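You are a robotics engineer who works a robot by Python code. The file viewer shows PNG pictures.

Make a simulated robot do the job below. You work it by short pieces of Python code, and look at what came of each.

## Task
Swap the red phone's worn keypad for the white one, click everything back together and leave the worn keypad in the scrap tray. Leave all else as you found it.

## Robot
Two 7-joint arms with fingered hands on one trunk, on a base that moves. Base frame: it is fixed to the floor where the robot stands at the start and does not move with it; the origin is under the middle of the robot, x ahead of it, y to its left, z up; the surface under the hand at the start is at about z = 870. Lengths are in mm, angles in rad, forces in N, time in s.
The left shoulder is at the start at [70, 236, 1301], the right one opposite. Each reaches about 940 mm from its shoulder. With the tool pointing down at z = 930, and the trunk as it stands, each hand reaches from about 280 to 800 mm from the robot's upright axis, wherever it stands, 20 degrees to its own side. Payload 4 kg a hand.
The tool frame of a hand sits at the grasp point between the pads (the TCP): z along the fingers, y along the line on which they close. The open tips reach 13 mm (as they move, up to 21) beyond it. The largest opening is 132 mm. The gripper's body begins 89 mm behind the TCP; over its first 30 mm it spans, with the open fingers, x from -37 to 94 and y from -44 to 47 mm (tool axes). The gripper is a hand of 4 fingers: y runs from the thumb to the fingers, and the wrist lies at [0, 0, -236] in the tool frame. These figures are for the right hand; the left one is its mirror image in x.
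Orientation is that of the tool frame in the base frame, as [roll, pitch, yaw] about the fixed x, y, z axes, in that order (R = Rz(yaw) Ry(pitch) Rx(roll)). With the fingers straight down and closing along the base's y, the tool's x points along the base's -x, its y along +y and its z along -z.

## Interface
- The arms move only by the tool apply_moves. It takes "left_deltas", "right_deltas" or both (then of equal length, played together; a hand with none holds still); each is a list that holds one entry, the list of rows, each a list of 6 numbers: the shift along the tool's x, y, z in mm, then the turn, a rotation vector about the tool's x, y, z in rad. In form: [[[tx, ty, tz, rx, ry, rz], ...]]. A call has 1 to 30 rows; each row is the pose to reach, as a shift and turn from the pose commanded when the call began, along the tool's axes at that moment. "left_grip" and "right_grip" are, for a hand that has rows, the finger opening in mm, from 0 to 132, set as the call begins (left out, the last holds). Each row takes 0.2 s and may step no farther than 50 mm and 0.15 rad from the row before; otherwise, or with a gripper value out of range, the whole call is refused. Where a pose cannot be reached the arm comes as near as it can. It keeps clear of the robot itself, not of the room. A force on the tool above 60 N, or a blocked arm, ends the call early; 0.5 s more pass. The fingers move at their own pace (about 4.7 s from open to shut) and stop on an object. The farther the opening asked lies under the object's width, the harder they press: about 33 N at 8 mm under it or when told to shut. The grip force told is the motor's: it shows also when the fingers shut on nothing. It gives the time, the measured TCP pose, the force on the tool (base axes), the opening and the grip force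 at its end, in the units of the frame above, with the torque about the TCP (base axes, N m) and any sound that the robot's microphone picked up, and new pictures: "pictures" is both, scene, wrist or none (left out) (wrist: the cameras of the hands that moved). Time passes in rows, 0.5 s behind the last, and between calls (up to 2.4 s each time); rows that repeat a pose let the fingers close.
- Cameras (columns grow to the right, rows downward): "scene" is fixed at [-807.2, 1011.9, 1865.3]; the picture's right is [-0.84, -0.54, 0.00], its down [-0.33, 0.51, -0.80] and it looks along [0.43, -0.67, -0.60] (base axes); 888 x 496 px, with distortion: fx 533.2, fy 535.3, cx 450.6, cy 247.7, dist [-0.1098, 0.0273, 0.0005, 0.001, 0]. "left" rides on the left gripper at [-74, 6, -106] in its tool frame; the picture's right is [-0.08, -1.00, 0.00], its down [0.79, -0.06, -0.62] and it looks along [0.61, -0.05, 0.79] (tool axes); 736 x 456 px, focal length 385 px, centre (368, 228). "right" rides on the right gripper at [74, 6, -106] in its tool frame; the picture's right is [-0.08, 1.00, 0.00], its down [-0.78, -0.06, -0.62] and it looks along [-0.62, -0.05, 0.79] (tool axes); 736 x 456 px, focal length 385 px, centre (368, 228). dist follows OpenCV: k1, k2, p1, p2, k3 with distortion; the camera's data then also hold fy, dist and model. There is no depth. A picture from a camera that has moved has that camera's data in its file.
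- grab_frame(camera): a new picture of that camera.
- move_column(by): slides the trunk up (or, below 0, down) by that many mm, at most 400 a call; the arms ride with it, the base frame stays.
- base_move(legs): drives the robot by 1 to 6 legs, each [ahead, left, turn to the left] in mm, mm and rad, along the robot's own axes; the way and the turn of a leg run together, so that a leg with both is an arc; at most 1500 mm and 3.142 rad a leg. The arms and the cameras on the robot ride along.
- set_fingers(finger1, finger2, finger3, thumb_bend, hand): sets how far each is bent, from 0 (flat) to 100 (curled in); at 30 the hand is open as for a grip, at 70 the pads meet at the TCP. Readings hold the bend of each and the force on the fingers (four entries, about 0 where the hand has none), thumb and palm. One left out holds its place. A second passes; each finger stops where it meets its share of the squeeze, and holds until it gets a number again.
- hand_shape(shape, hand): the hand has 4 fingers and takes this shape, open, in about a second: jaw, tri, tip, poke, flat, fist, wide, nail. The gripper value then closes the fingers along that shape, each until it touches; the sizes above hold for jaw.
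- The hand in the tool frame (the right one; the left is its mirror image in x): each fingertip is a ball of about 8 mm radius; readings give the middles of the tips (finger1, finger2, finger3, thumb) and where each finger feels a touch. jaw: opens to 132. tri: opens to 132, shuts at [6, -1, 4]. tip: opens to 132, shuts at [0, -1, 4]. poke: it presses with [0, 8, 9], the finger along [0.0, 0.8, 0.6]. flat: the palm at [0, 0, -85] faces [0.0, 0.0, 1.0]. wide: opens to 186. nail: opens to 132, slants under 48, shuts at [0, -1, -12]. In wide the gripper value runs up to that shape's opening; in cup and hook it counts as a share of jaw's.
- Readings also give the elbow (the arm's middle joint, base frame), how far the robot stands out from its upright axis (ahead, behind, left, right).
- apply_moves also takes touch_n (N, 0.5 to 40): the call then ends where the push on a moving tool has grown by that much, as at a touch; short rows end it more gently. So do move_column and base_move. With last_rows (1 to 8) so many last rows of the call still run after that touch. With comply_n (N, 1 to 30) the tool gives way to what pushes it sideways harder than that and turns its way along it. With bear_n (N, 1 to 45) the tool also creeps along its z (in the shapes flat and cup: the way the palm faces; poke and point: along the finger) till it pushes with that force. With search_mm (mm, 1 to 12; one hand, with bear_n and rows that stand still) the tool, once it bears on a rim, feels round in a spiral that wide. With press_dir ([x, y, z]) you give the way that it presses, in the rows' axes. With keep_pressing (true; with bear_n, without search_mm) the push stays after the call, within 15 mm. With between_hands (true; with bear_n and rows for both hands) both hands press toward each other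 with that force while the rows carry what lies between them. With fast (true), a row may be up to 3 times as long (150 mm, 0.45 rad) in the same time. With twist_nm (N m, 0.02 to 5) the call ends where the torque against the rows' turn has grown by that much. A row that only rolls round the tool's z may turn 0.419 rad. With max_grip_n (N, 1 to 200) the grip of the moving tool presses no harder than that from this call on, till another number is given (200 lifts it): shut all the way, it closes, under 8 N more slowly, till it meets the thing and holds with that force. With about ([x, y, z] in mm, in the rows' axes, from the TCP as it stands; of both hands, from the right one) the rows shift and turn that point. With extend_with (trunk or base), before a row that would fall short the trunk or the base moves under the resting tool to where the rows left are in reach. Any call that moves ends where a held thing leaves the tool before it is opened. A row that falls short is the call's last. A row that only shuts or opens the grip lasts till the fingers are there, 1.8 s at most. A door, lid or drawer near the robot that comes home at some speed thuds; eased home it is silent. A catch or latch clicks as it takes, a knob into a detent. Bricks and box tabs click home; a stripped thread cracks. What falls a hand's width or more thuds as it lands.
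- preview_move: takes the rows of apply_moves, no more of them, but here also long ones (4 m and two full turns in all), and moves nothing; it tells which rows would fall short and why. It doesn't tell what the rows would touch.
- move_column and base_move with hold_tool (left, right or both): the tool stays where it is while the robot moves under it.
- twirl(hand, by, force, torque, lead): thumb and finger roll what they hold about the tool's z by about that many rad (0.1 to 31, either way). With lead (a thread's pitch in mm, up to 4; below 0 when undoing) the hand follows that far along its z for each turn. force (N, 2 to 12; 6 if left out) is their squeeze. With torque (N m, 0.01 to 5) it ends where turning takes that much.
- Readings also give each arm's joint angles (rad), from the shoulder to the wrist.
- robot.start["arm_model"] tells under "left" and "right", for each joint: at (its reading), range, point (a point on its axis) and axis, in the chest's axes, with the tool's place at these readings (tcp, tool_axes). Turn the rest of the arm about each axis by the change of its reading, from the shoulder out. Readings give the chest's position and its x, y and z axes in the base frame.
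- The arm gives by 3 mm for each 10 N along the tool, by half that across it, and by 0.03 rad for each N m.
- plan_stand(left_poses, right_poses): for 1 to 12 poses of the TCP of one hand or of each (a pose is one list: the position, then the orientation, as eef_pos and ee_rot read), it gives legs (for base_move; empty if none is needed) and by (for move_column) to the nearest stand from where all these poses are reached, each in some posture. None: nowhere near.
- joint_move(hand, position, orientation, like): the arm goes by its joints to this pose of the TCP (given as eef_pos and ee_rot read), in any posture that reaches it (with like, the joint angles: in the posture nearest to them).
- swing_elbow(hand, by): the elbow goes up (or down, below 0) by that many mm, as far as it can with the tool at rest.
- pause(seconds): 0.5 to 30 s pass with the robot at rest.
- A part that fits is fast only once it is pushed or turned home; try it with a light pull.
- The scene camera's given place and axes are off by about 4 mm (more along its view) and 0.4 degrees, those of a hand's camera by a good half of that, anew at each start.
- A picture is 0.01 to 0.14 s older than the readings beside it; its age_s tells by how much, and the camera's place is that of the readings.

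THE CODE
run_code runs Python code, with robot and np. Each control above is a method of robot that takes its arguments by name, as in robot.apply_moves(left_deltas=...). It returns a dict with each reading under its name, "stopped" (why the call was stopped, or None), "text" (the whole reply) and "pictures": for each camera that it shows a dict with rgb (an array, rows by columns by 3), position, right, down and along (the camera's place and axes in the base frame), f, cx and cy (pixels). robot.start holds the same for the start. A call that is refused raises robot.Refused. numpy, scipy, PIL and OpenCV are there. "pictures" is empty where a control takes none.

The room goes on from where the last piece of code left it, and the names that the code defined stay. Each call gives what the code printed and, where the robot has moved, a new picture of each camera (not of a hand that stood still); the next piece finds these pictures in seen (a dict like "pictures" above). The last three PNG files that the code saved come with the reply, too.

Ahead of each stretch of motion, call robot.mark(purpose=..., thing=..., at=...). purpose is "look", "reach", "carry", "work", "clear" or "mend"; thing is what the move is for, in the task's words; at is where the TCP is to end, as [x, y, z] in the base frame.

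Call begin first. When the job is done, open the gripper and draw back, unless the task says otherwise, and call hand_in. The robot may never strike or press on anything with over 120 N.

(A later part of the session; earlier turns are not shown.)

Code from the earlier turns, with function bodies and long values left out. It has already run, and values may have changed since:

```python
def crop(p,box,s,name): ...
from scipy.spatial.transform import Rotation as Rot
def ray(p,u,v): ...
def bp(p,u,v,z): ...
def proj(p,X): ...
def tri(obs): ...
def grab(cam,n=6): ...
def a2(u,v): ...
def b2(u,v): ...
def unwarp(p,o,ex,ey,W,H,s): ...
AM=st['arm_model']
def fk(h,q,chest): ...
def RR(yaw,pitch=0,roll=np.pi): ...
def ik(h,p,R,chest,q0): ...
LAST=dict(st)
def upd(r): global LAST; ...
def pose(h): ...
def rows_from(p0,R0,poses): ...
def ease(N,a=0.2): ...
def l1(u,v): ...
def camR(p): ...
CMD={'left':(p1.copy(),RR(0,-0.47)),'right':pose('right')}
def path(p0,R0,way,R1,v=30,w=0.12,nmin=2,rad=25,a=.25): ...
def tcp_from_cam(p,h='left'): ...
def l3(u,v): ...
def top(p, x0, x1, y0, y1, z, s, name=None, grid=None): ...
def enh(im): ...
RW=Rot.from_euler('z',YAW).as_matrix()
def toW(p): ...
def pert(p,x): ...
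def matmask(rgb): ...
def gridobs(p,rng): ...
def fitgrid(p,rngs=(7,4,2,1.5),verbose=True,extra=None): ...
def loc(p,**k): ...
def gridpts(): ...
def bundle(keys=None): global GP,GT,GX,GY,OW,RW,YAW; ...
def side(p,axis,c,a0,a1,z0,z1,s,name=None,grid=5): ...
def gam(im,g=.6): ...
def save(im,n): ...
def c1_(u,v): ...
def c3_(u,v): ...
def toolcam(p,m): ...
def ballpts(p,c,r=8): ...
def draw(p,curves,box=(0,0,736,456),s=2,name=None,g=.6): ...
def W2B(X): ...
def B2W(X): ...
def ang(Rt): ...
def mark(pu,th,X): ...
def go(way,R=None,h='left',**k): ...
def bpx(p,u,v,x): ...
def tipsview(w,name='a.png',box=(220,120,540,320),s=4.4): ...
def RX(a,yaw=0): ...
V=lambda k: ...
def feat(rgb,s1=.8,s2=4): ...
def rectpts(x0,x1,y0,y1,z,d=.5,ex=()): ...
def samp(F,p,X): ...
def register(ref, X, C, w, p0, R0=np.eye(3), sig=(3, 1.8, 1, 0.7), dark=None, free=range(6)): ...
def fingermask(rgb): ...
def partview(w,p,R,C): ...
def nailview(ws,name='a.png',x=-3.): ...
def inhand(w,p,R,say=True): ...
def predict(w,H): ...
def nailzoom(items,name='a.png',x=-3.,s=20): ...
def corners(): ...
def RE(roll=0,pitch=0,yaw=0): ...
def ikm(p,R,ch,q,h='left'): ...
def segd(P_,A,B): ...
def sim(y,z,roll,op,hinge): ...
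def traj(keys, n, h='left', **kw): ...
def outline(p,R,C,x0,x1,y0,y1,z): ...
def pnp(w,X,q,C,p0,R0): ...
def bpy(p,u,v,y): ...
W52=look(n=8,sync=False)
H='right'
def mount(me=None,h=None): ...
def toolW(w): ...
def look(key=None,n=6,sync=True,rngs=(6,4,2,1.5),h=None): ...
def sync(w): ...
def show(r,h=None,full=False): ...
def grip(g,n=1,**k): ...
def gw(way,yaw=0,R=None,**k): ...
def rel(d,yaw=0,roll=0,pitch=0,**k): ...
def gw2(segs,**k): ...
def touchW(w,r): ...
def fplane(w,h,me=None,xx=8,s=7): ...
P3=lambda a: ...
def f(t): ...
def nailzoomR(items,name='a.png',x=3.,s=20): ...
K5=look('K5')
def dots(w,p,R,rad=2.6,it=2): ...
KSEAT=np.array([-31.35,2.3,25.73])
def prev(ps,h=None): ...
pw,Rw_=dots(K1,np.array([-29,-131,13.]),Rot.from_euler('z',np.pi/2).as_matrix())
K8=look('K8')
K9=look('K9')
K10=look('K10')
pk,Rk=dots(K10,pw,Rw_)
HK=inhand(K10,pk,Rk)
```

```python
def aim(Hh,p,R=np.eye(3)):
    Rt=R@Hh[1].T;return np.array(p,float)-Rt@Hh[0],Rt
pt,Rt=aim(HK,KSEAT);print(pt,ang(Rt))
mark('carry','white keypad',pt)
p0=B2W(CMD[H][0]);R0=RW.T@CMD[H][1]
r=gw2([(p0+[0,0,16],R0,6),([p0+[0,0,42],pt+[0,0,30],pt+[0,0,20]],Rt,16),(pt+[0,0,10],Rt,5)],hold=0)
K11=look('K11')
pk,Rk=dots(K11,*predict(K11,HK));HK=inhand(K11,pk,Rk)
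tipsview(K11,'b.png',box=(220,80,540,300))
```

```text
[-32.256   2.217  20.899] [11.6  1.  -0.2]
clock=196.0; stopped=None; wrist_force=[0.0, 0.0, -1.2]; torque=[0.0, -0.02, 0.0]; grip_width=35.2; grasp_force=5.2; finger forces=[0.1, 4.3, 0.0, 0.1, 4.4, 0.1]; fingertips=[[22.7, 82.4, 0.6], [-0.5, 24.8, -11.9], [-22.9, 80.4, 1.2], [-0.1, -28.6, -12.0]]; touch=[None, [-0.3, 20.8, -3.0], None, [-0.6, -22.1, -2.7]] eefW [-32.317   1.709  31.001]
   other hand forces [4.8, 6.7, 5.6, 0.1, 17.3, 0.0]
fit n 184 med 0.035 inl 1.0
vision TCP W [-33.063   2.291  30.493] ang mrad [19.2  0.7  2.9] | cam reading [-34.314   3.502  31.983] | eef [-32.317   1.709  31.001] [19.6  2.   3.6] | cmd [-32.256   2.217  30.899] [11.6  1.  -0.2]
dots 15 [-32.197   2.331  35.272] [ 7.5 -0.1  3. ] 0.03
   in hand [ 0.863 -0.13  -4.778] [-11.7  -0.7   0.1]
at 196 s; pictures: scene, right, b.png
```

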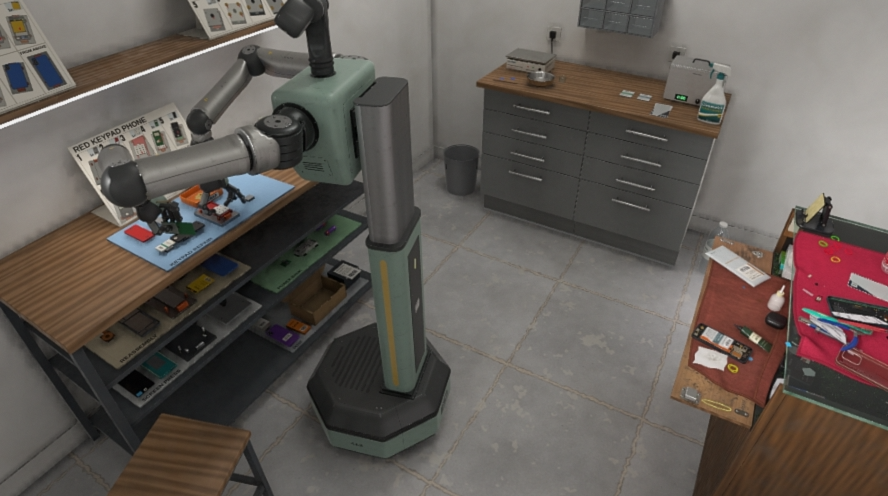

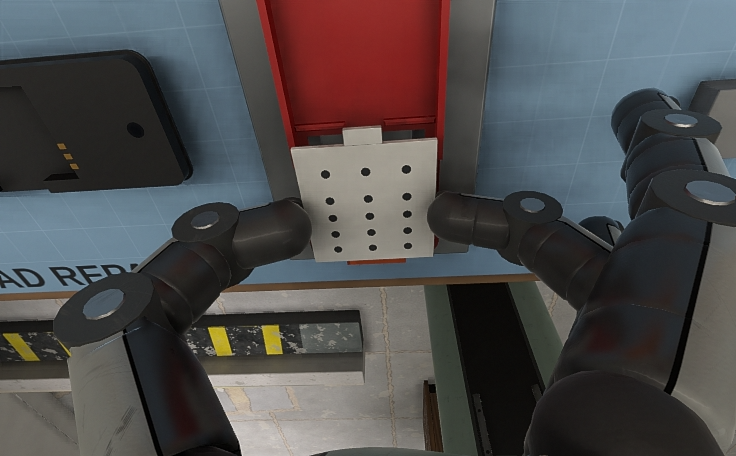

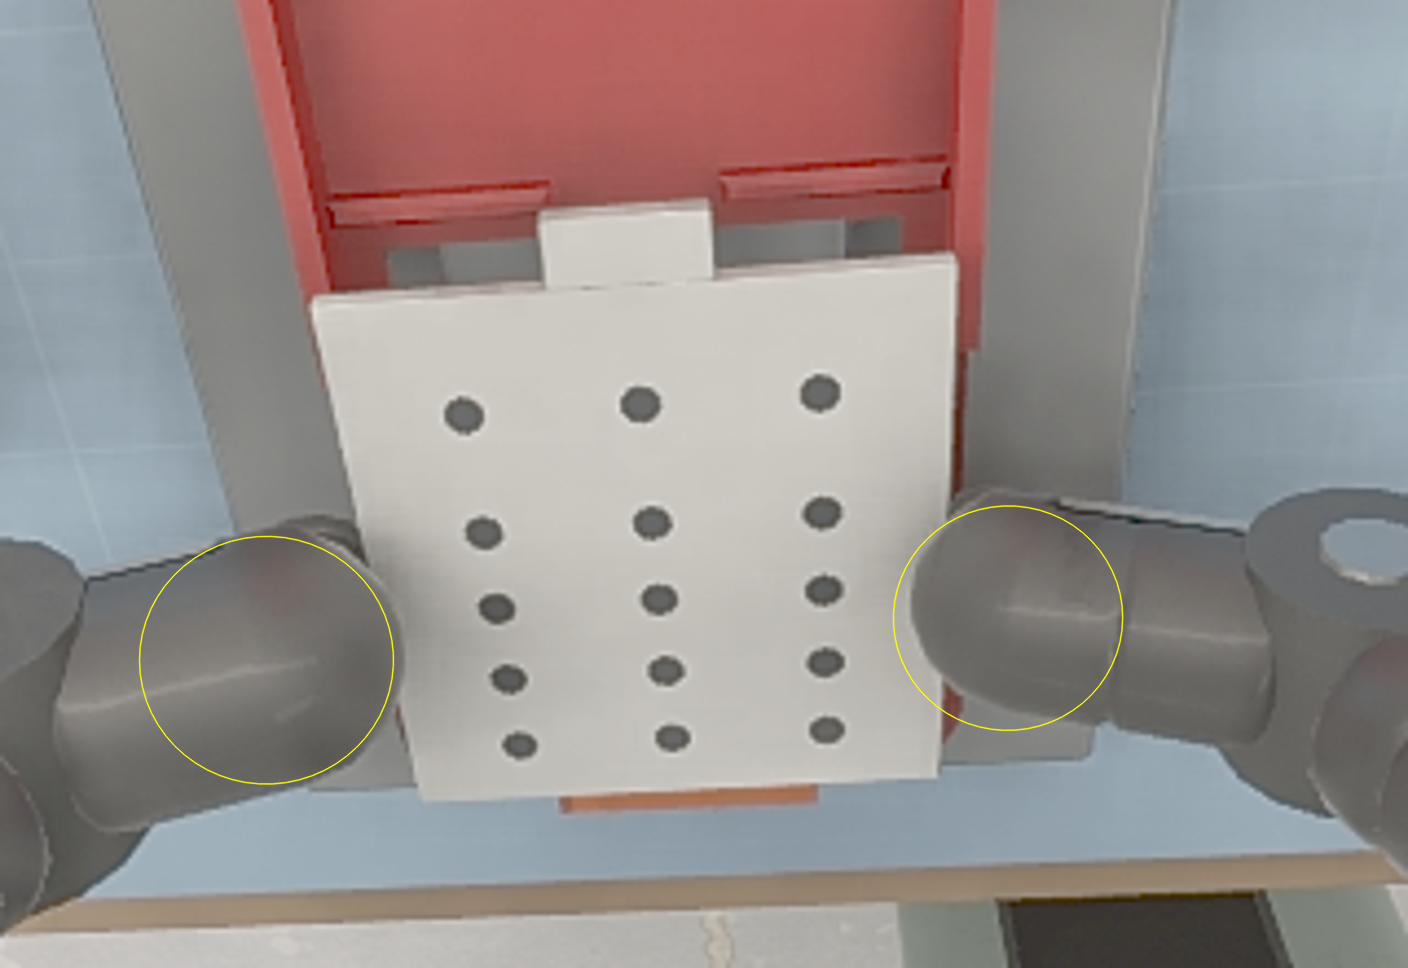

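```python
r=rel([.65,0,-3.0],v=1.5,nmin=2)
K12=look('K12')
pk,Rk=dots(K12,*predict(K12,HK));HK=inhand(K12,pk,Rk)
```

```text
clock=196.9; stopped=None; wrist_force=[0.6, 0.2, 0.1]; torque=[-0.01, 0.02, 0.03]; grip_width=35.2; grasp_force=5.3; finger forces=[0.1, 4.3, 0.1, 0.2, 4.3, 0.1]; fingertips=[[22.7, 82.4, 0.6], [-0.5, 24.8, -11.9], [-22.9, 80.4, 1.2], [-0.1, -28.6, -12.0]]; touch=[None, [-0.3, 21.5, -3.3], None, [0.3, -22.0, -3.3]] eefW [-31.999   2.095  28.001]
   other hand forces [4.8, 6.9, 5.6, 0.0, 17.3, 0.1]
   cmd [622.978 179.077 905.092]
fit n 179 med 0.046 inl 1.0
vision TCP W [-32.834   1.537  28.003] ang mrad [19.8  0.1  2.9] | cam reading [-32.236   3.489  28.91 ] | eef [-31.999   2.095  28.001] [19.6  2.   3.6] | cmd [-32.413   2.291  27.493] [19.2  0.7  2.9]
dots 15 [-31.97    1.575  32.784] [ 8.1 -0.7  3.1] 0.03
   in hand [ 0.864 -0.13  -4.779] [-11.7  -0.8   0.1]
at 197 s; pictures: scene
```

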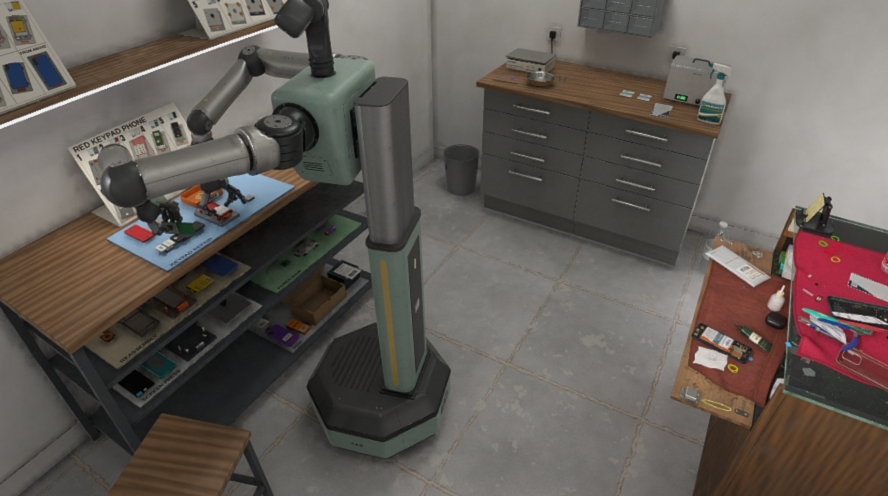

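```python
r=rel([.55,.6,-.8],nmin=1)
K13=look('K13')
pk,Rk=dots(K13,*predict(K13,HK));HK=inhand(K13,pk,Rk)
```

```text
clock=197.3; stopped=None; wrist_force=[-0.8, -0.7, 0.0]; torque=[0.0, 0.02, -0.02]; grip_width=35.2; grasp_force=4.4; finger forces=[0.0, 4.3, 0.1, 0.0, 4.3, 0.1]; fingertips=[[22.7, 82.4, 0.6], [-0.5, 24.8, -11.9], [-22.9, 80.4, 1.2], [-0.1, -28.6, -12.0]]; touch=[None, [0.0, 21.6, -2.9], None, [0.3, -22.3, -3.2]] eefW [-31.93    3.593  27.901]
   other hand forces [4.8, 6.8, 5.7, 0.0, 17.2, 0.0]
   cmd [623.113 178.929 904.802]
fit n 176 med 0.037 inl 1.0
vision TCP W [-32.002   2.801  27.075] ang mrad [19.7  0.4  2.5] | cam reading [-31.81    3.462  28.676] | eef [-31.93    3.593  27.901] [19.6  2.   1.6] | cmd [-32.284   2.137  27.203] [19.8  0.1  2.9]
dots 15 [-31.129   2.839  31.865] [ 8.  -0.5  2.7] 0.03
   in hand [ 0.871 -0.13  -4.789] [-11.7  -1.    0.2]
at 197 s; pictures: scene
```

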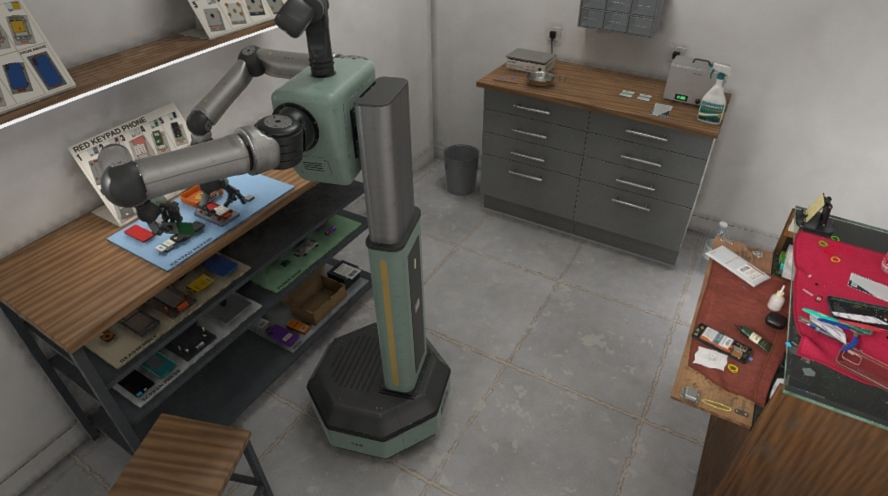

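```python
r=rel([-.05,-.2,-1.2],nmin=1)
K14=look('K14')
pk,Rk=dots(K14,*predict(K14,HK));HK=inhand(K14,pk,Rk)
tipsview(K14,'b.png',box=(220,80,540,300))
```

```text
clock=197.8; stopped=None; wrist_force=[-0.4, -0.1, -0.5]; torque=[0.02, -0.03, 0.02]; grip_width=35.2; grasp_force=4.9; finger forces=[0.0, 4.3, 0.0, 0.1, 4.3, 0.0]; fingertips=[[22.7, 82.4, 0.6], [-0.5, 24.8, -11.9], [-22.9, 80.4, 1.2], [-0.1, -28.6, -12.0]]; touch=[None, [-0.4, 21.2, -3.4], None, [-0.2, -22.0, -2.7]] eefW [-30.598   4.232  27.401]
   other hand forces [4.8, 6.7, 5.7, 0.0, 17.4, 0.1]
   cmd [623.324 179.403 903.473]
fit n 178 med 0.031 inl 1.0
vision TCP W [-31.62    2.662  26.092] ang mrad [19.7  0.1  2.5] | cam reading [-31.031   3.559  27.337] | eef [-30.598   4.232  27.401] [19.6  2.   1.6] | cmd [-32.052   2.601  25.875] [19.7  0.4  2.5]
dots 15 [-30.752   2.7    30.877] [ 8.1 -0.7  2.7] 0.03
   in hand [ 0.867 -0.13  -4.784] [-11.6  -0.8   0.1]
at 198 s; pictures: scene, b.png
```

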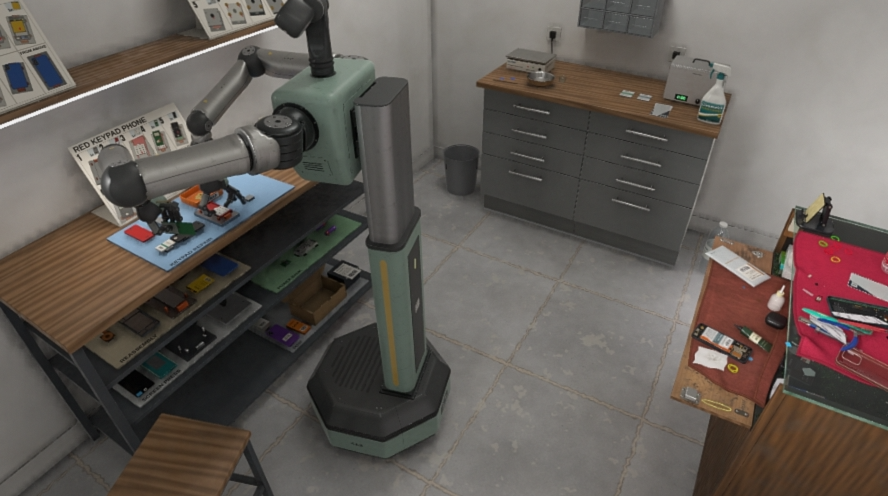

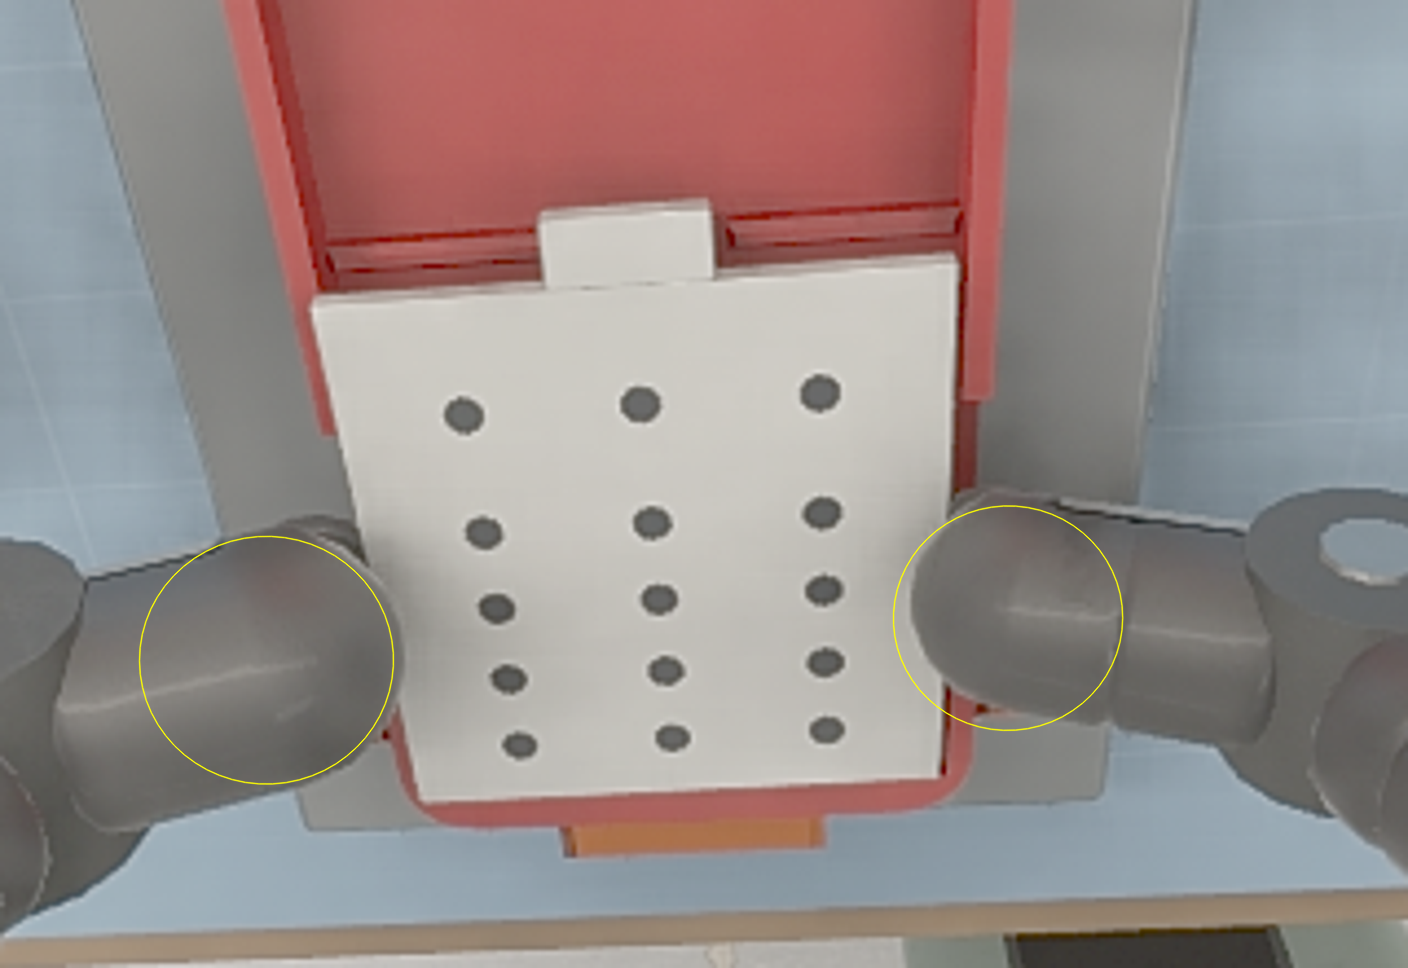

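```python
r=rel([[-.4,-.25,-1.5],[-.4,-.25,-5.7]],v=1.5,rad=1,touch_n=3)
K15=look('K15')
pk,Rk=dots(K15,*predict(K15,HK));HK=inhand(K15,pk,Rk)
tipsview(K15,'b.png',box=(220,80,540,300))
```

```text
clock=199.4; stopped=stopped in row 5 (right hand): the force on the tool changed by as much as was asked; the commanded pose now lies on the row's line, as far along as the tool got; wrist_force=[0.3, -1.3, -0.4]; torque=[0.02, -0.02, -0.03]; grip_width=35.7; grasp_force=4.8; finger forces=[0.0, 5.5, 0.0, 0.0, 3.6, 0.0]; fingertips=[[22.7, 82.4, 0.6], [1.2, 26.7, -10.9], [-22.9, 80.4, 1.2], [0.1, -26.6, -11.6]]; touch=[None, [0.6, 21.7, -3.1], None, [-1.5, -22.9, -3.0]] eefW [-31.463   2.87   23.701]
   EXTRA {'stopped in row 5 (right hand)': "the force on the tool changed by as much as was asked; the commanded pose now lies on the row's line, as far along as the tool got"}
   other hand forces [4.8, 6.9, 5.7, 0.1, 17.3, 0.1]
   cmd [623.9 179.7 901.3]
fit n 157 med 0.037 inl 1.0
vision TCP W [-31.819   3.067  22.593] ang mrad [19.4 -0.   2. ] | cam reading [-30.044   3.917  23.45 ] | eef [-31.463   2.87   23.701] [19.6  0.   1.6] | cmd [-31.463   2.87   23.701] [19.6  0.   1.6]
dots 15 [-30.976   2.428  27.346] [ 26.3 -27.4  -0.1] 0.04
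   in hand [ 0.841  0.547 -4.765] [  6.8 -27.4  -1.6]
at 199 s; pictures: scene, right, b.png
```

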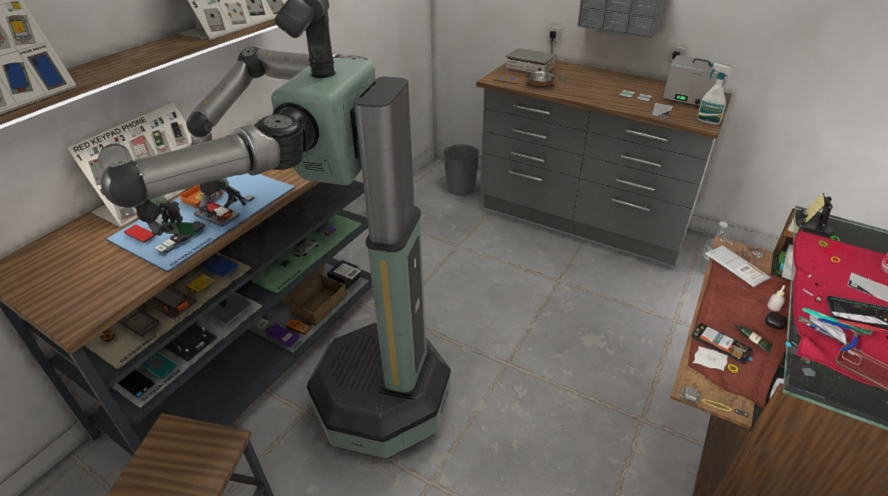

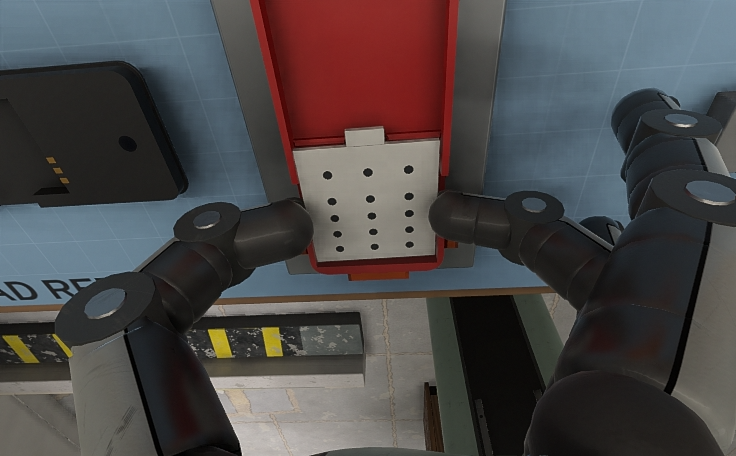

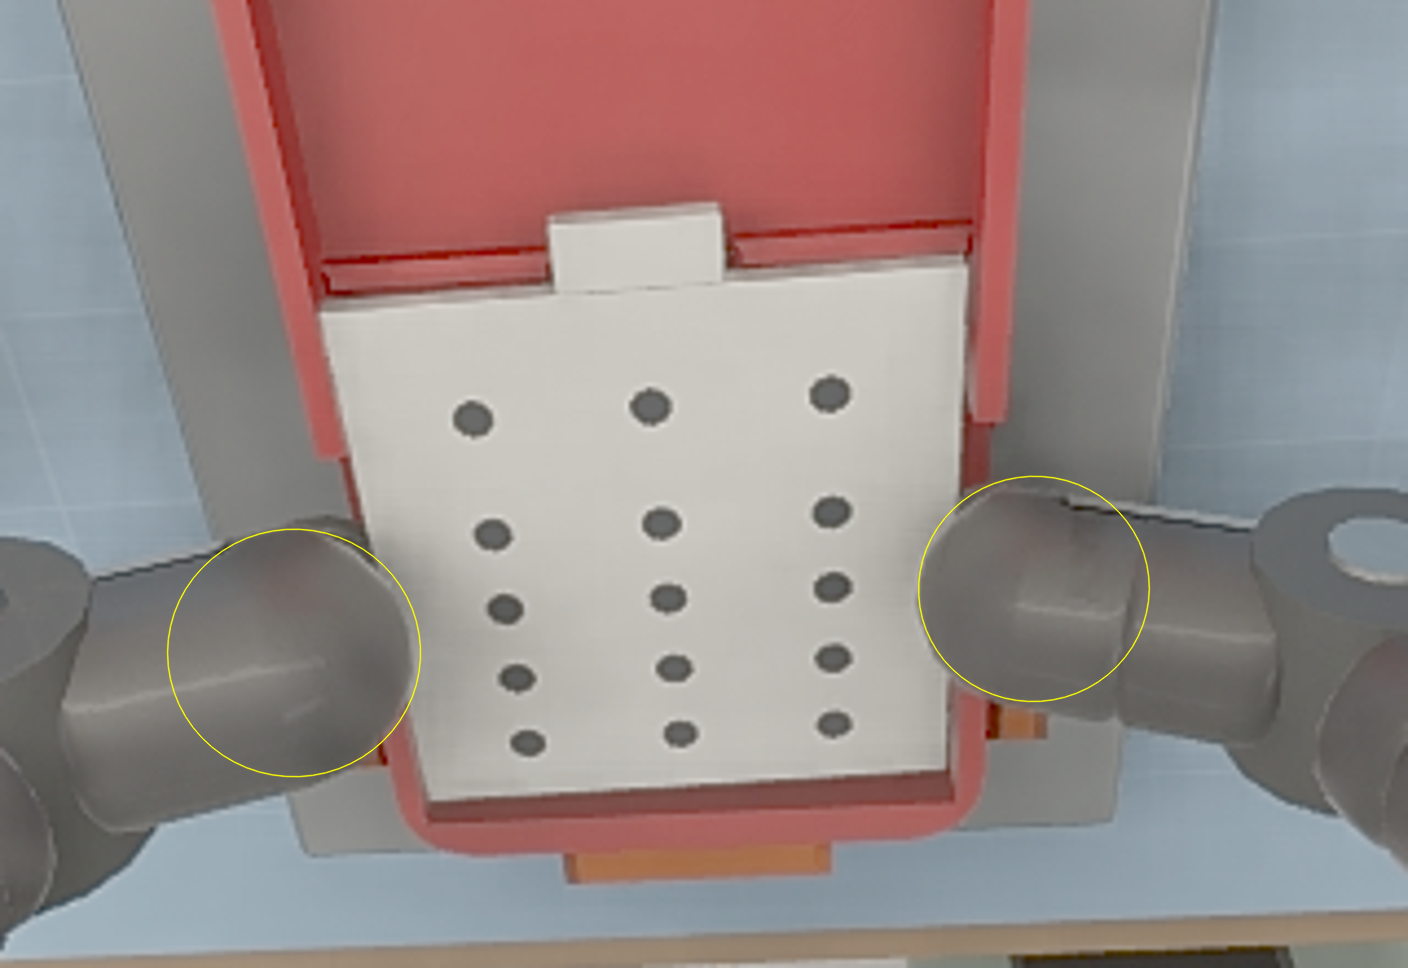

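```python
r=rel([[-.3,-.5,-.6],[-.3,-.5,-2.2]],v=1.2,rad=.5,nmin=2)
K16=look('K16')
pk,Rk=dots(K16,*predict(K16,HK));HK=inhand(K16,pk,Rk)
tipsview(K16,'b.png',box=(220,80,540,300))
```

```text
clock=200.3; stopped=None; wrist_force=[0.1, -1.9, 2.1]; torque=[-0.07, 0.03, -0.03]; grip_width=35.8; grasp_force=5.0; finger forces=[0.0, 6.1, 0.0, 0.0, 4.0, 0.0]; fingertips=[[22.7, 82.4, 0.6], [1.2, 26.7, -10.9], [-22.9, 80.4, 1.2], [0.1, -26.6, -11.6]]; touch=[None, [1.3, 21.8, -2.7], None, [-1.0, -22.3, -2.9]] eefW [-31.925   3.693  22.601]
   other hand forces [4.8, 6.8, 5.7, 0.0, 17.3, 0.1]
   cmd [623.259 179.366 897.991]
fit n 156 med 0.039 inl 1.0
vision TCP W [-32.105   3.14   21.281] ang mrad [19.4 -0.5  2.2] | cam reading [-30.216   3.843  22.159] | eef [-31.925   3.693  22.601] [19.6  0.   1.6] | cmd [-32.119   2.567  20.393] [19.4 -0.   2. ]
dots 15 [-31.215   2.406  26.241] [25.9 -2.9 -0. ] 0.02
   in hand [ 0.891  0.64  -4.973] [ 6.5 -2.5 -2.1]
at 200 s; pictures: scene, b.png
```

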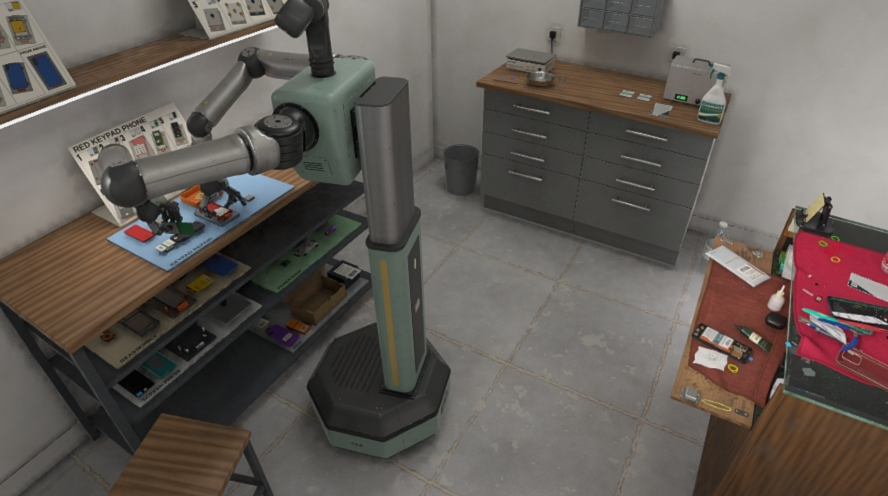

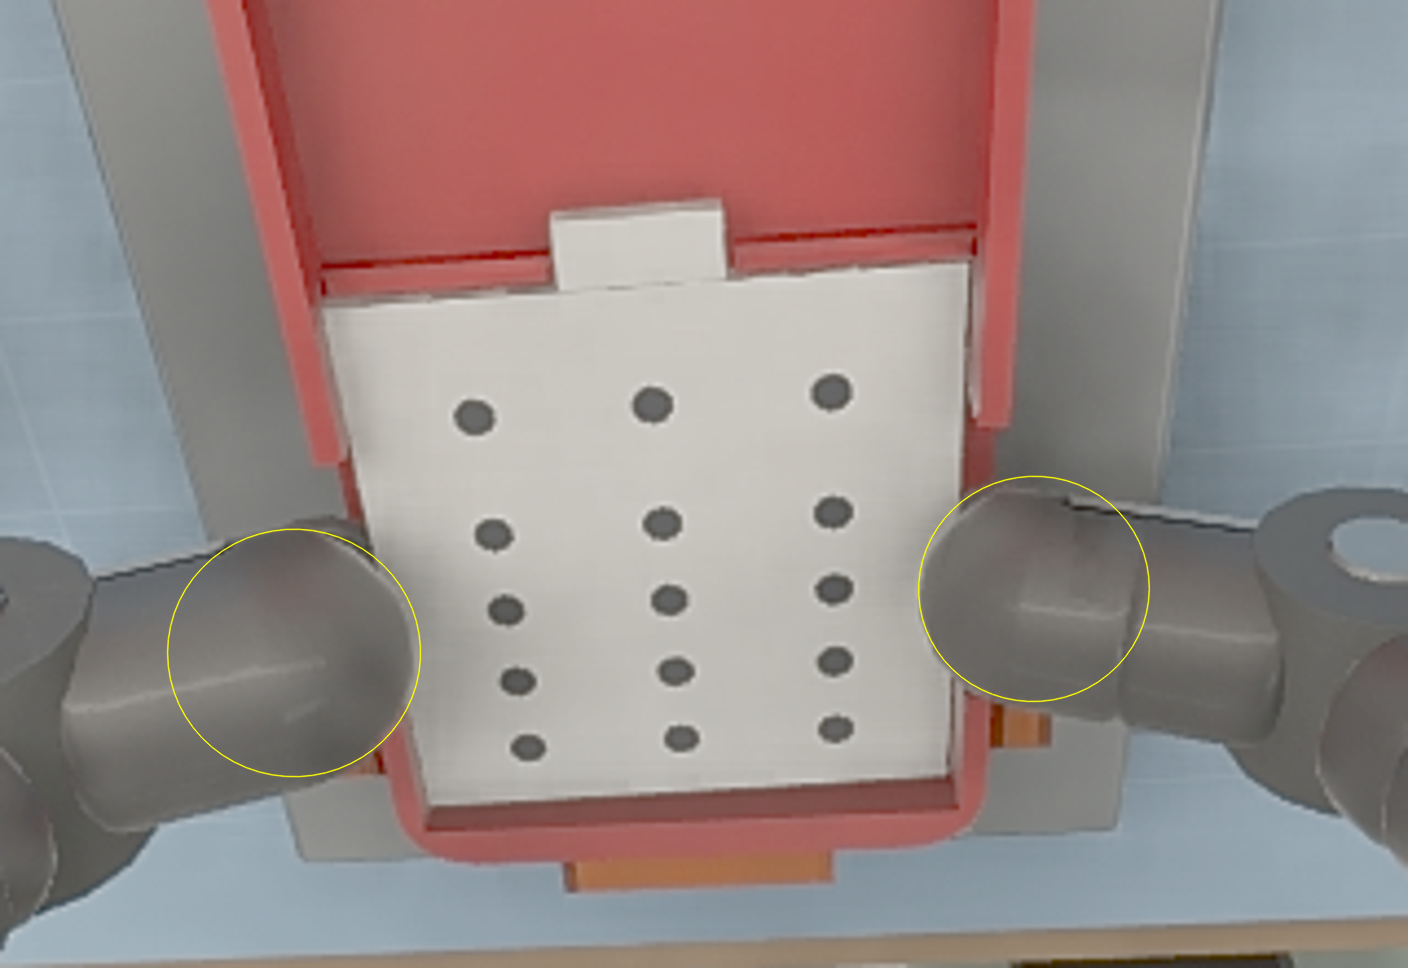

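```python
mark('clear','white keypad',[-32,3,50])
grip(45,1)
K17=look('K17')
pk,Rk=dots(K17,KSEAT,np.eye(3))
tipsview(K17,'b.png',box=(220,80,540,300))
```

```text
clock=201.8; stopped=None; wrist_force=[-0.8, -0.3, -0.4]; mean force=[-0.11, -0.34, 1.2]; torque=[0.0, 0.01, -0.02]; grip_width=43.9; grasp_force=0.1; finger forces=[0.1, 0.0, 0.0, 0.1, 0.0, 0.0]; fingertips=[[23.3, 95.8, -6.8], [0.2, 31.2, -11.7], [-24.2, 95.8, -6.5], [0.2, -32.8, -12.1]] eefW [-32.415   3.916  22.301]
   other hand forces [4.8, 6.7, 5.6, 0.1, 17.2, 0.1]
fit n 184 med 0.044 inl 1.0
vision TCP W [-32.699   3.334  21.036] ang mrad [20.  -0.1  2.9] | cam reading [-30.756   4.069  21.894] | eef [-32.415   3.916  22.301] [19.6  2.   3.6] | cmd [-32.105   3.14   21.281] [19.4 -0.5  2.2]
dots 15 [-31.228   2.41   25.757] [ 1.2 -1.8 -0.4] 0.03
at 202 s; pictures: scene, right, b.png
```

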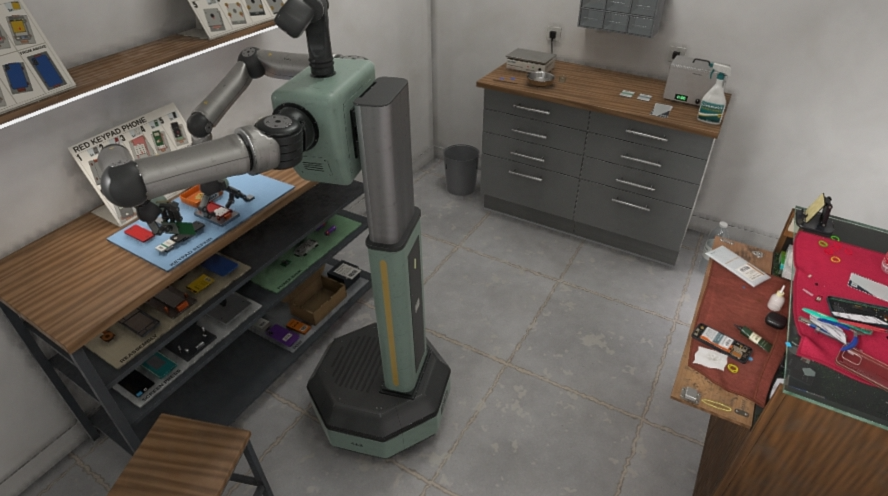

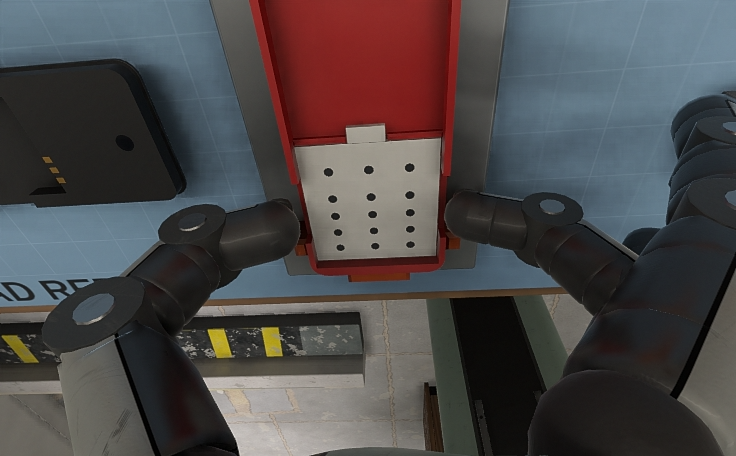

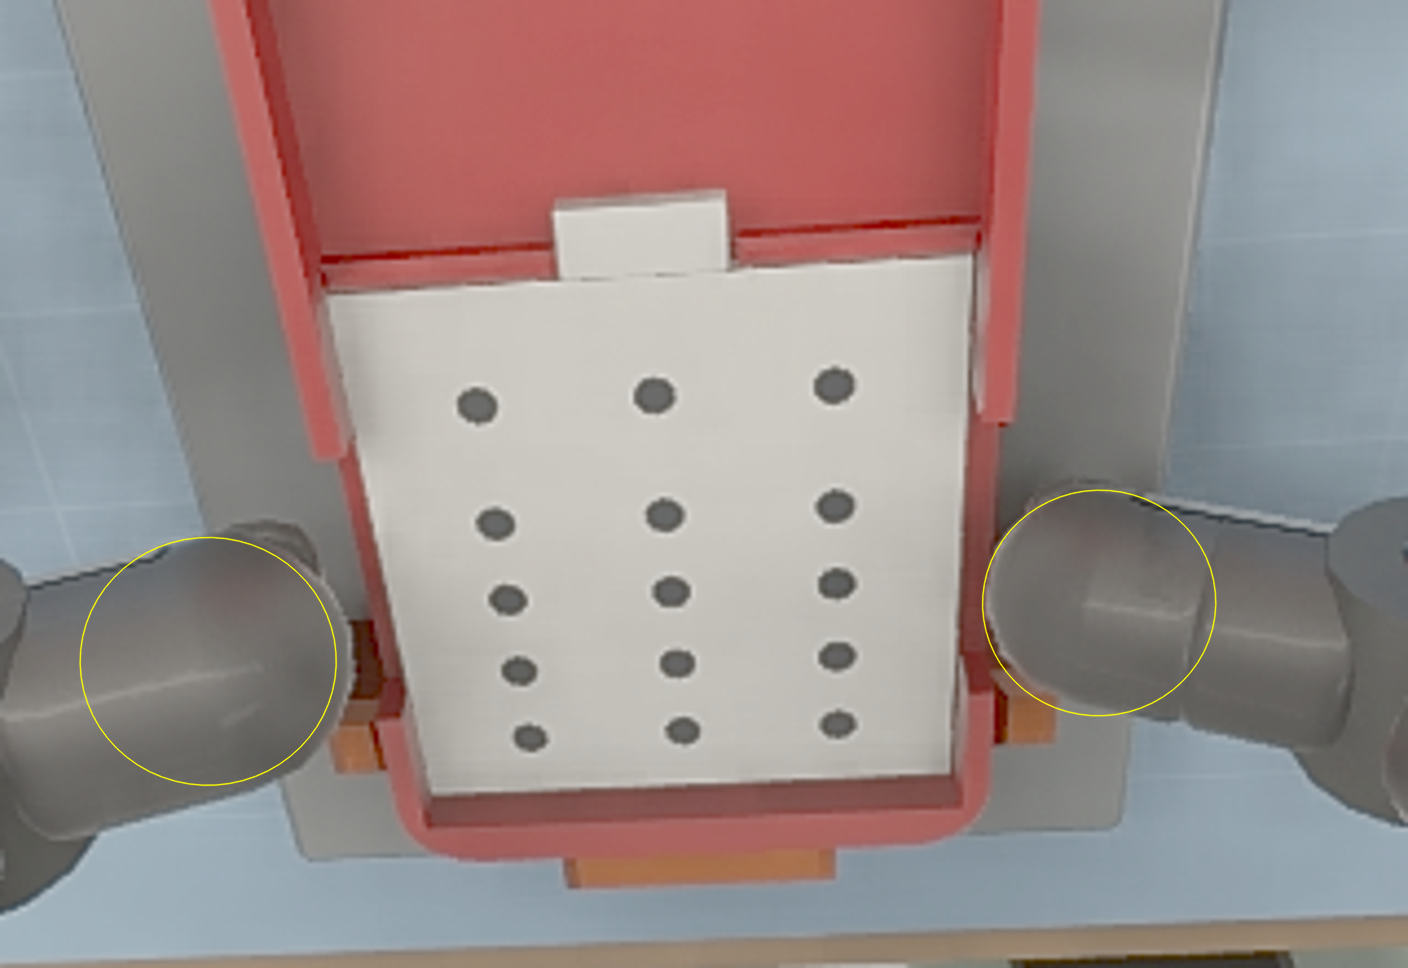

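```python
print(LAST['robot x, y, heading'],LAST['left_joint angles'],LAST['chest position'],LAST['chest axes'],LAST['left_bend'])
print(AM['left']['range'])
prev([([20,0,70],RE(-.419,0,0)),([20,0,52],RE(-.9,0,0)),([20,28,36],RE(0,0,0))],'left')
L1=look('L1',h='left',sync=False,n=12)
draw(L1,[],(290,0,410,150),6,'a.png',g=.5);draw(L1,[],(290,150,410,300),6,'b.png',g=.5)
a=draw(W52,[],(280,0,420,300),3.5,g=.5);b=draw(L1,[],(280,0,420,300),3.5,g=.5);save(np.hstack([a,b]),'c.png')
```

```text
[163.3, -0.2, 0.323] [1.733, 1.037, -1.892, 1.854, -1.045, 0.293, 0.906] [167.8, 2.8, 1303.1] [[0.948, 0.3182, -0.0038], [-0.3182, 0.948, -0.0015], [0.0031, 0.0026, 1.0]] [66.0, 67.0, 70.0, 72.0]
[[-1.15192, 2.96706], [-0.40143, 2.56563], [-2.56563, 2.56563], [0.03491, 2.51327], [-1.46608, 1.46608], [-2.00713, 2.00713], [-3.00197, 3.00197]]
left hand would fall short: row 3 (row 3: the arm would meet the other arm; short by 7.0 mm and 0.192 rad; the last pose is in reach with the trunk moved by -400.0 mm; with extend_with the robot looks for a place from which the rows are in reach)
left fingertips at the last pose, as now bent (base frame): [[652.0, 195.0, 907.0], [675.0, 195.0, 909.0], [698.0, 200.0, 909.0], [674.0, 211.0, 915.0]]
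fit n 240 med 0.042 inl 1.0
vision TCP W [-69.738 208.607 101.875] ang mrad [-419.7   -2.1  323.9] | cam reading [-69.662 208.758 101.266] | eef [-68.823 209.326 102.001] [-419.6   -2.   323.6] | cmd [-69.36  207.555 101.988] [-419.    -1.9  323.8]
at 202 s; pictures: scene, a.png, b.png, c.png
```

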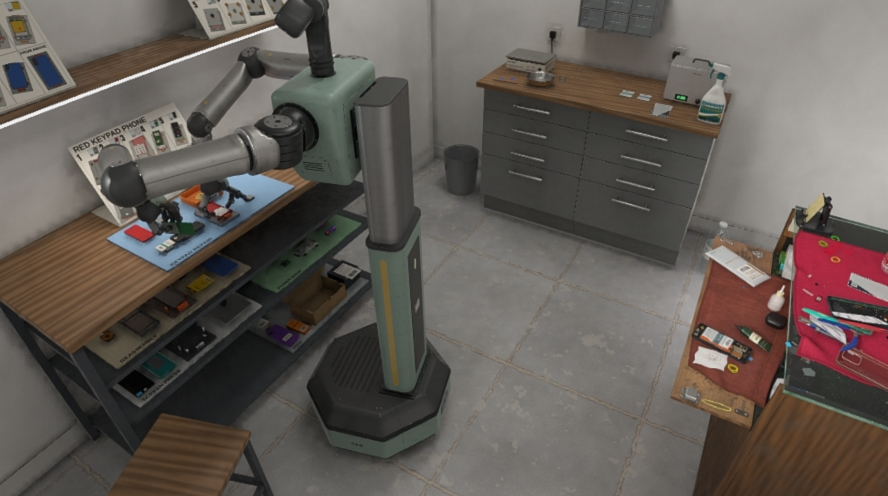

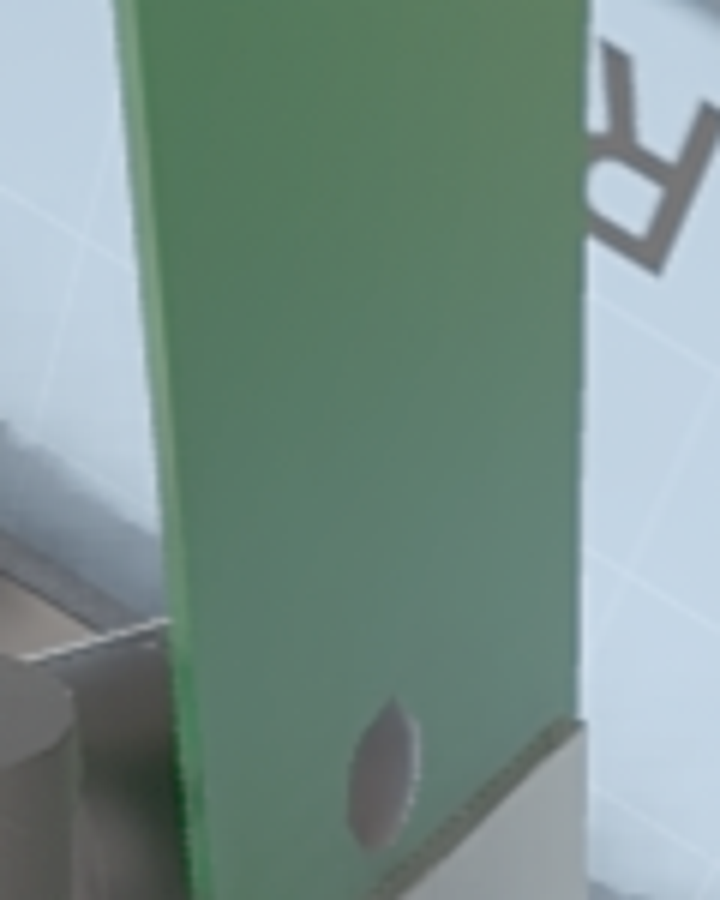

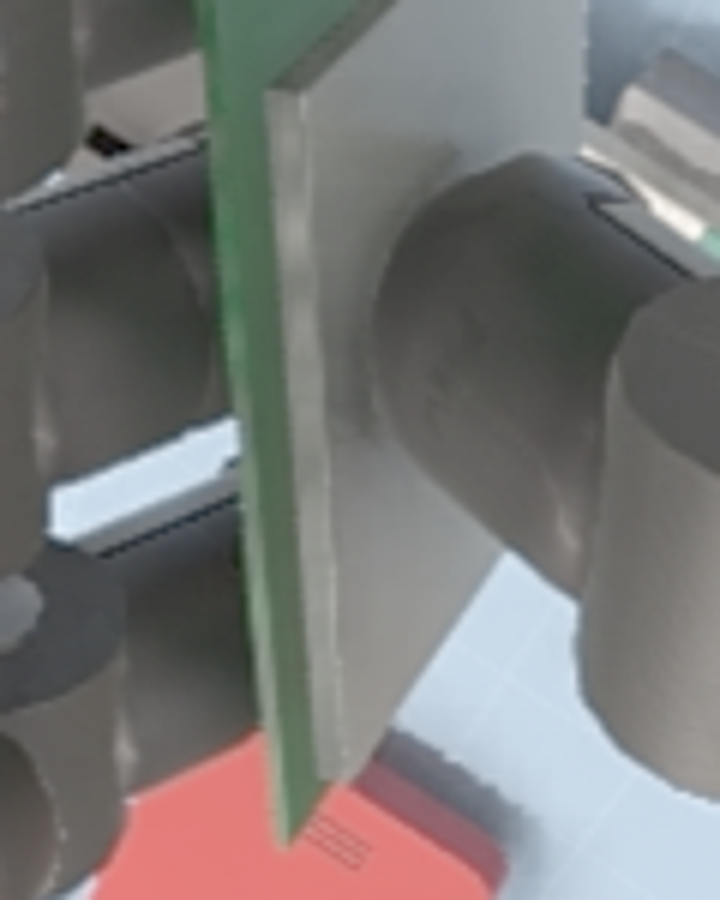

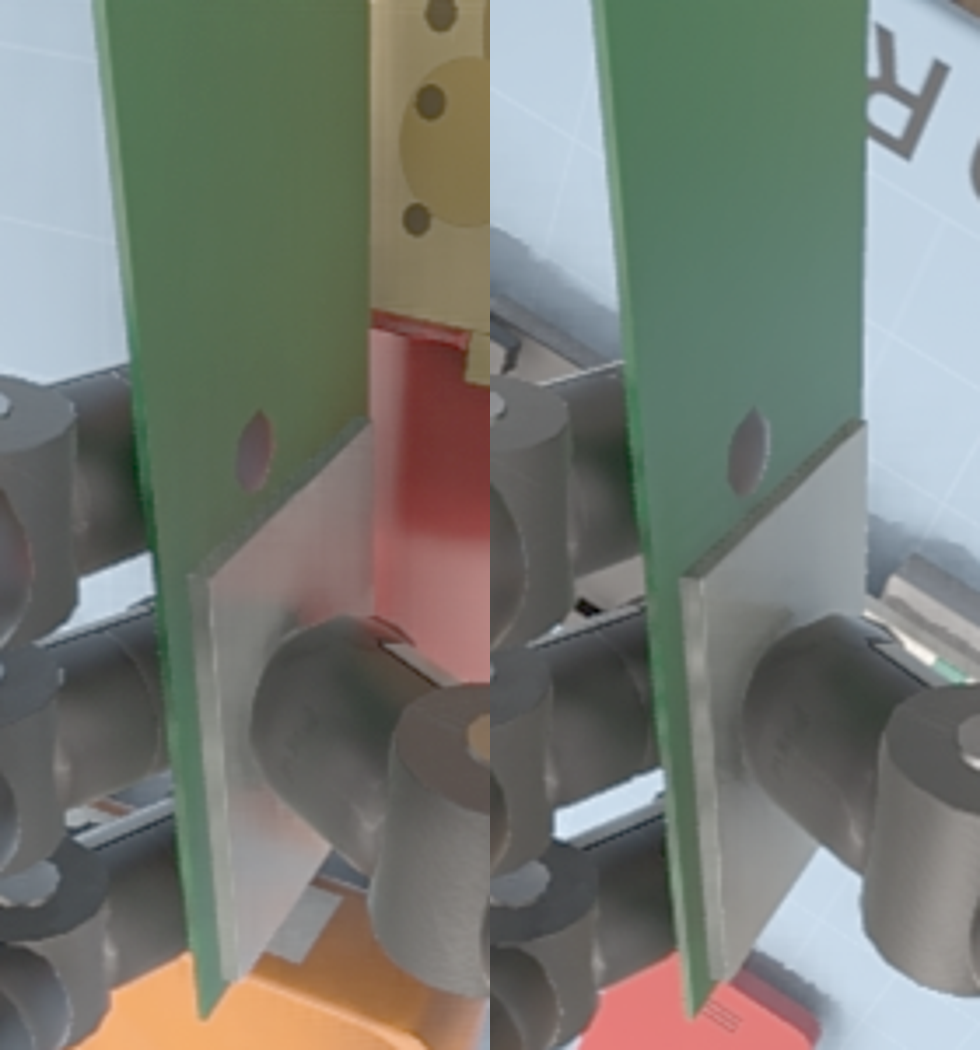

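```python
ch=np.array(LAST['chest position']);q0=np.array(LAST['left_joint angles'])
def iks(ps,head,h='left',q=None):
    Rz=Rot.from_euler('z',head).as_matrix();q=np.array(LAST[h+'_joint angles']) if q is None else q
    for p,R in ps:
        q,e,m=ikm(Rz.T@(W2B(p)-ch),Rz.T@RW@R,np.zeros(3),q,h);el=Rz@fk(h,q,np.zeros(3))[2][3]+ch
        print(np.round(p),q.round(2),round(e,1),round(m,2),'elbow',B2W(el).round())
ps=[([20,0,70],RE(-.419,0,0)),([20,0,52],RE(-.9,0,0)),([20,15,45],RE(-.45,0,0)),([20,28,36],RE(0,0,0)),([-8,122,12],RR(-np.pi/2)),([0,2,30],RR(0)),([-8,212,10],RR(-np.pi/2)),([-15,2,27],RR(0)),([137,211,14],RR(0))]
for hd in(.323,0): print(hd);iks(ps,hd)
iks([([-32,3,60],RR(0)),([-20,-80,80],RR(-.8)),([-5,-160,90],RR(-np.pi/2))],.323,'right')
```

```text
0.323
[20  0 70] [ 1.68  0.39 -1.97  1.53 -0.88  0.38  0.95] 0.0 0.59 elbow [-207.  282.  452.]
[20  0 52] [ 1.38  0.57 -1.79  1.38 -0.69  0.66  0.7 ] 0.0 0.77 elbow [-249.  327.  363.]
[20 15 45] [ 1.61  0.43 -1.96  1.49 -0.87  0.38  0.87] 0.0 0.6 elbow [-213.  292.  429.]
[20 28 36] [ 1.76  0.12 -2.14  1.46 -1.05  0.25  1.07] 0.0 0.42 elbow [-170.  200.  477.]
[ -8 122  12] [ 1.72  0.37 -2.14  1.57 -1.05  0.14 -0.65] 0.0 0.41 elbow [-205.  278.  459.]
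[ 0  2 30] [ 1.76  0.1  -2.13  1.53 -1.04  0.21  1.16] 0.0 0.43 elbow [-167.  192.  476.]
[ -8 212  10] [ 1.7   0.53 -2.15  1.5  -1.07  0.15 -0.87] 0.0 0.4 elbow [-237.  321.  452.]
[-15   2  27] [ 1.76  0.12 -2.13  1.59 -1.03  0.18  1.19] 0.0 0.43 elbow [-169.  199.  476.]
[137 211  14] [ 1.51 -0.05 -2.46  0.38 -1.08  0.77  0.39] 0.4 0.11 elbow [-156.  147.  381.]
0
[20  0 70] [ 1.7   0.9  -1.98  1.85 -0.91  0.23  1.02] 0.0 0.56 elbow [-171.  322.  446.]
[20  0 52] [ 1.28  1.09 -1.7   1.7  -0.64  0.54  0.74] 0.0 0.82 elbow [-226.  363.  369.]
[20 15 45] [ 1.61  0.94 -1.94  1.81 -0.88  0.23  0.93] 0.0 0.59 elbow [-180.  332.  425.]
[20 28 36] [ 1.8   0.61 -2.17  1.8  -1.08  0.09  1.2 ] 0.0 0.39 elbow [-116.  241.  479.]
[ -8 122  12] [ 1.75  0.88 -2.17  1.87 -1.1  -0.01 -0.57] 0.0 0.37 elbow [-167.  317.  454.]
[ 0  2 30] [ 1.79  0.56 -2.16  1.85 -1.07  0.06  1.3 ] 0.0 0.4 elbow [-108.  227.  477.]
[ -8 212  10] [ 1.76  1.06 -2.18  1.79 -1.12  0.   -0.83] 0.0 0.34 elbow [-215.  360.  446.]
[-15   2  27] [ 1.78  0.58 -2.16  1.9  -1.07  0.03  1.33] 0.0 0.4 elbow [-110.  232.  475.]
[137 211  14] [ 1.67  0.68 -2.17  1.12 -1.1   0.3   0.54] 0.0 0.36 elbow [-124.  262.  437.]
[-32   3  60] [ 1.84  0.02 -2.11  1.61 -1.03  0.25 -1.29] 0.0 0.42 elbow [ -47. -252.  504.]
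[-20 -80  80] [ 1.92  0.25 -2.14  1.83 -1.03  0.21 -0.52] 0.0 0.43 elbow [ -36. -332.  527.]
[  -5 -160   90] [ 1.96  0.48 -2.17  1.96 -1.07  0.17  0.13] 0.0 0.4 elbow [ -40. -412.  531.]
at 202 s; pictures: none, as the robot has not moved
```

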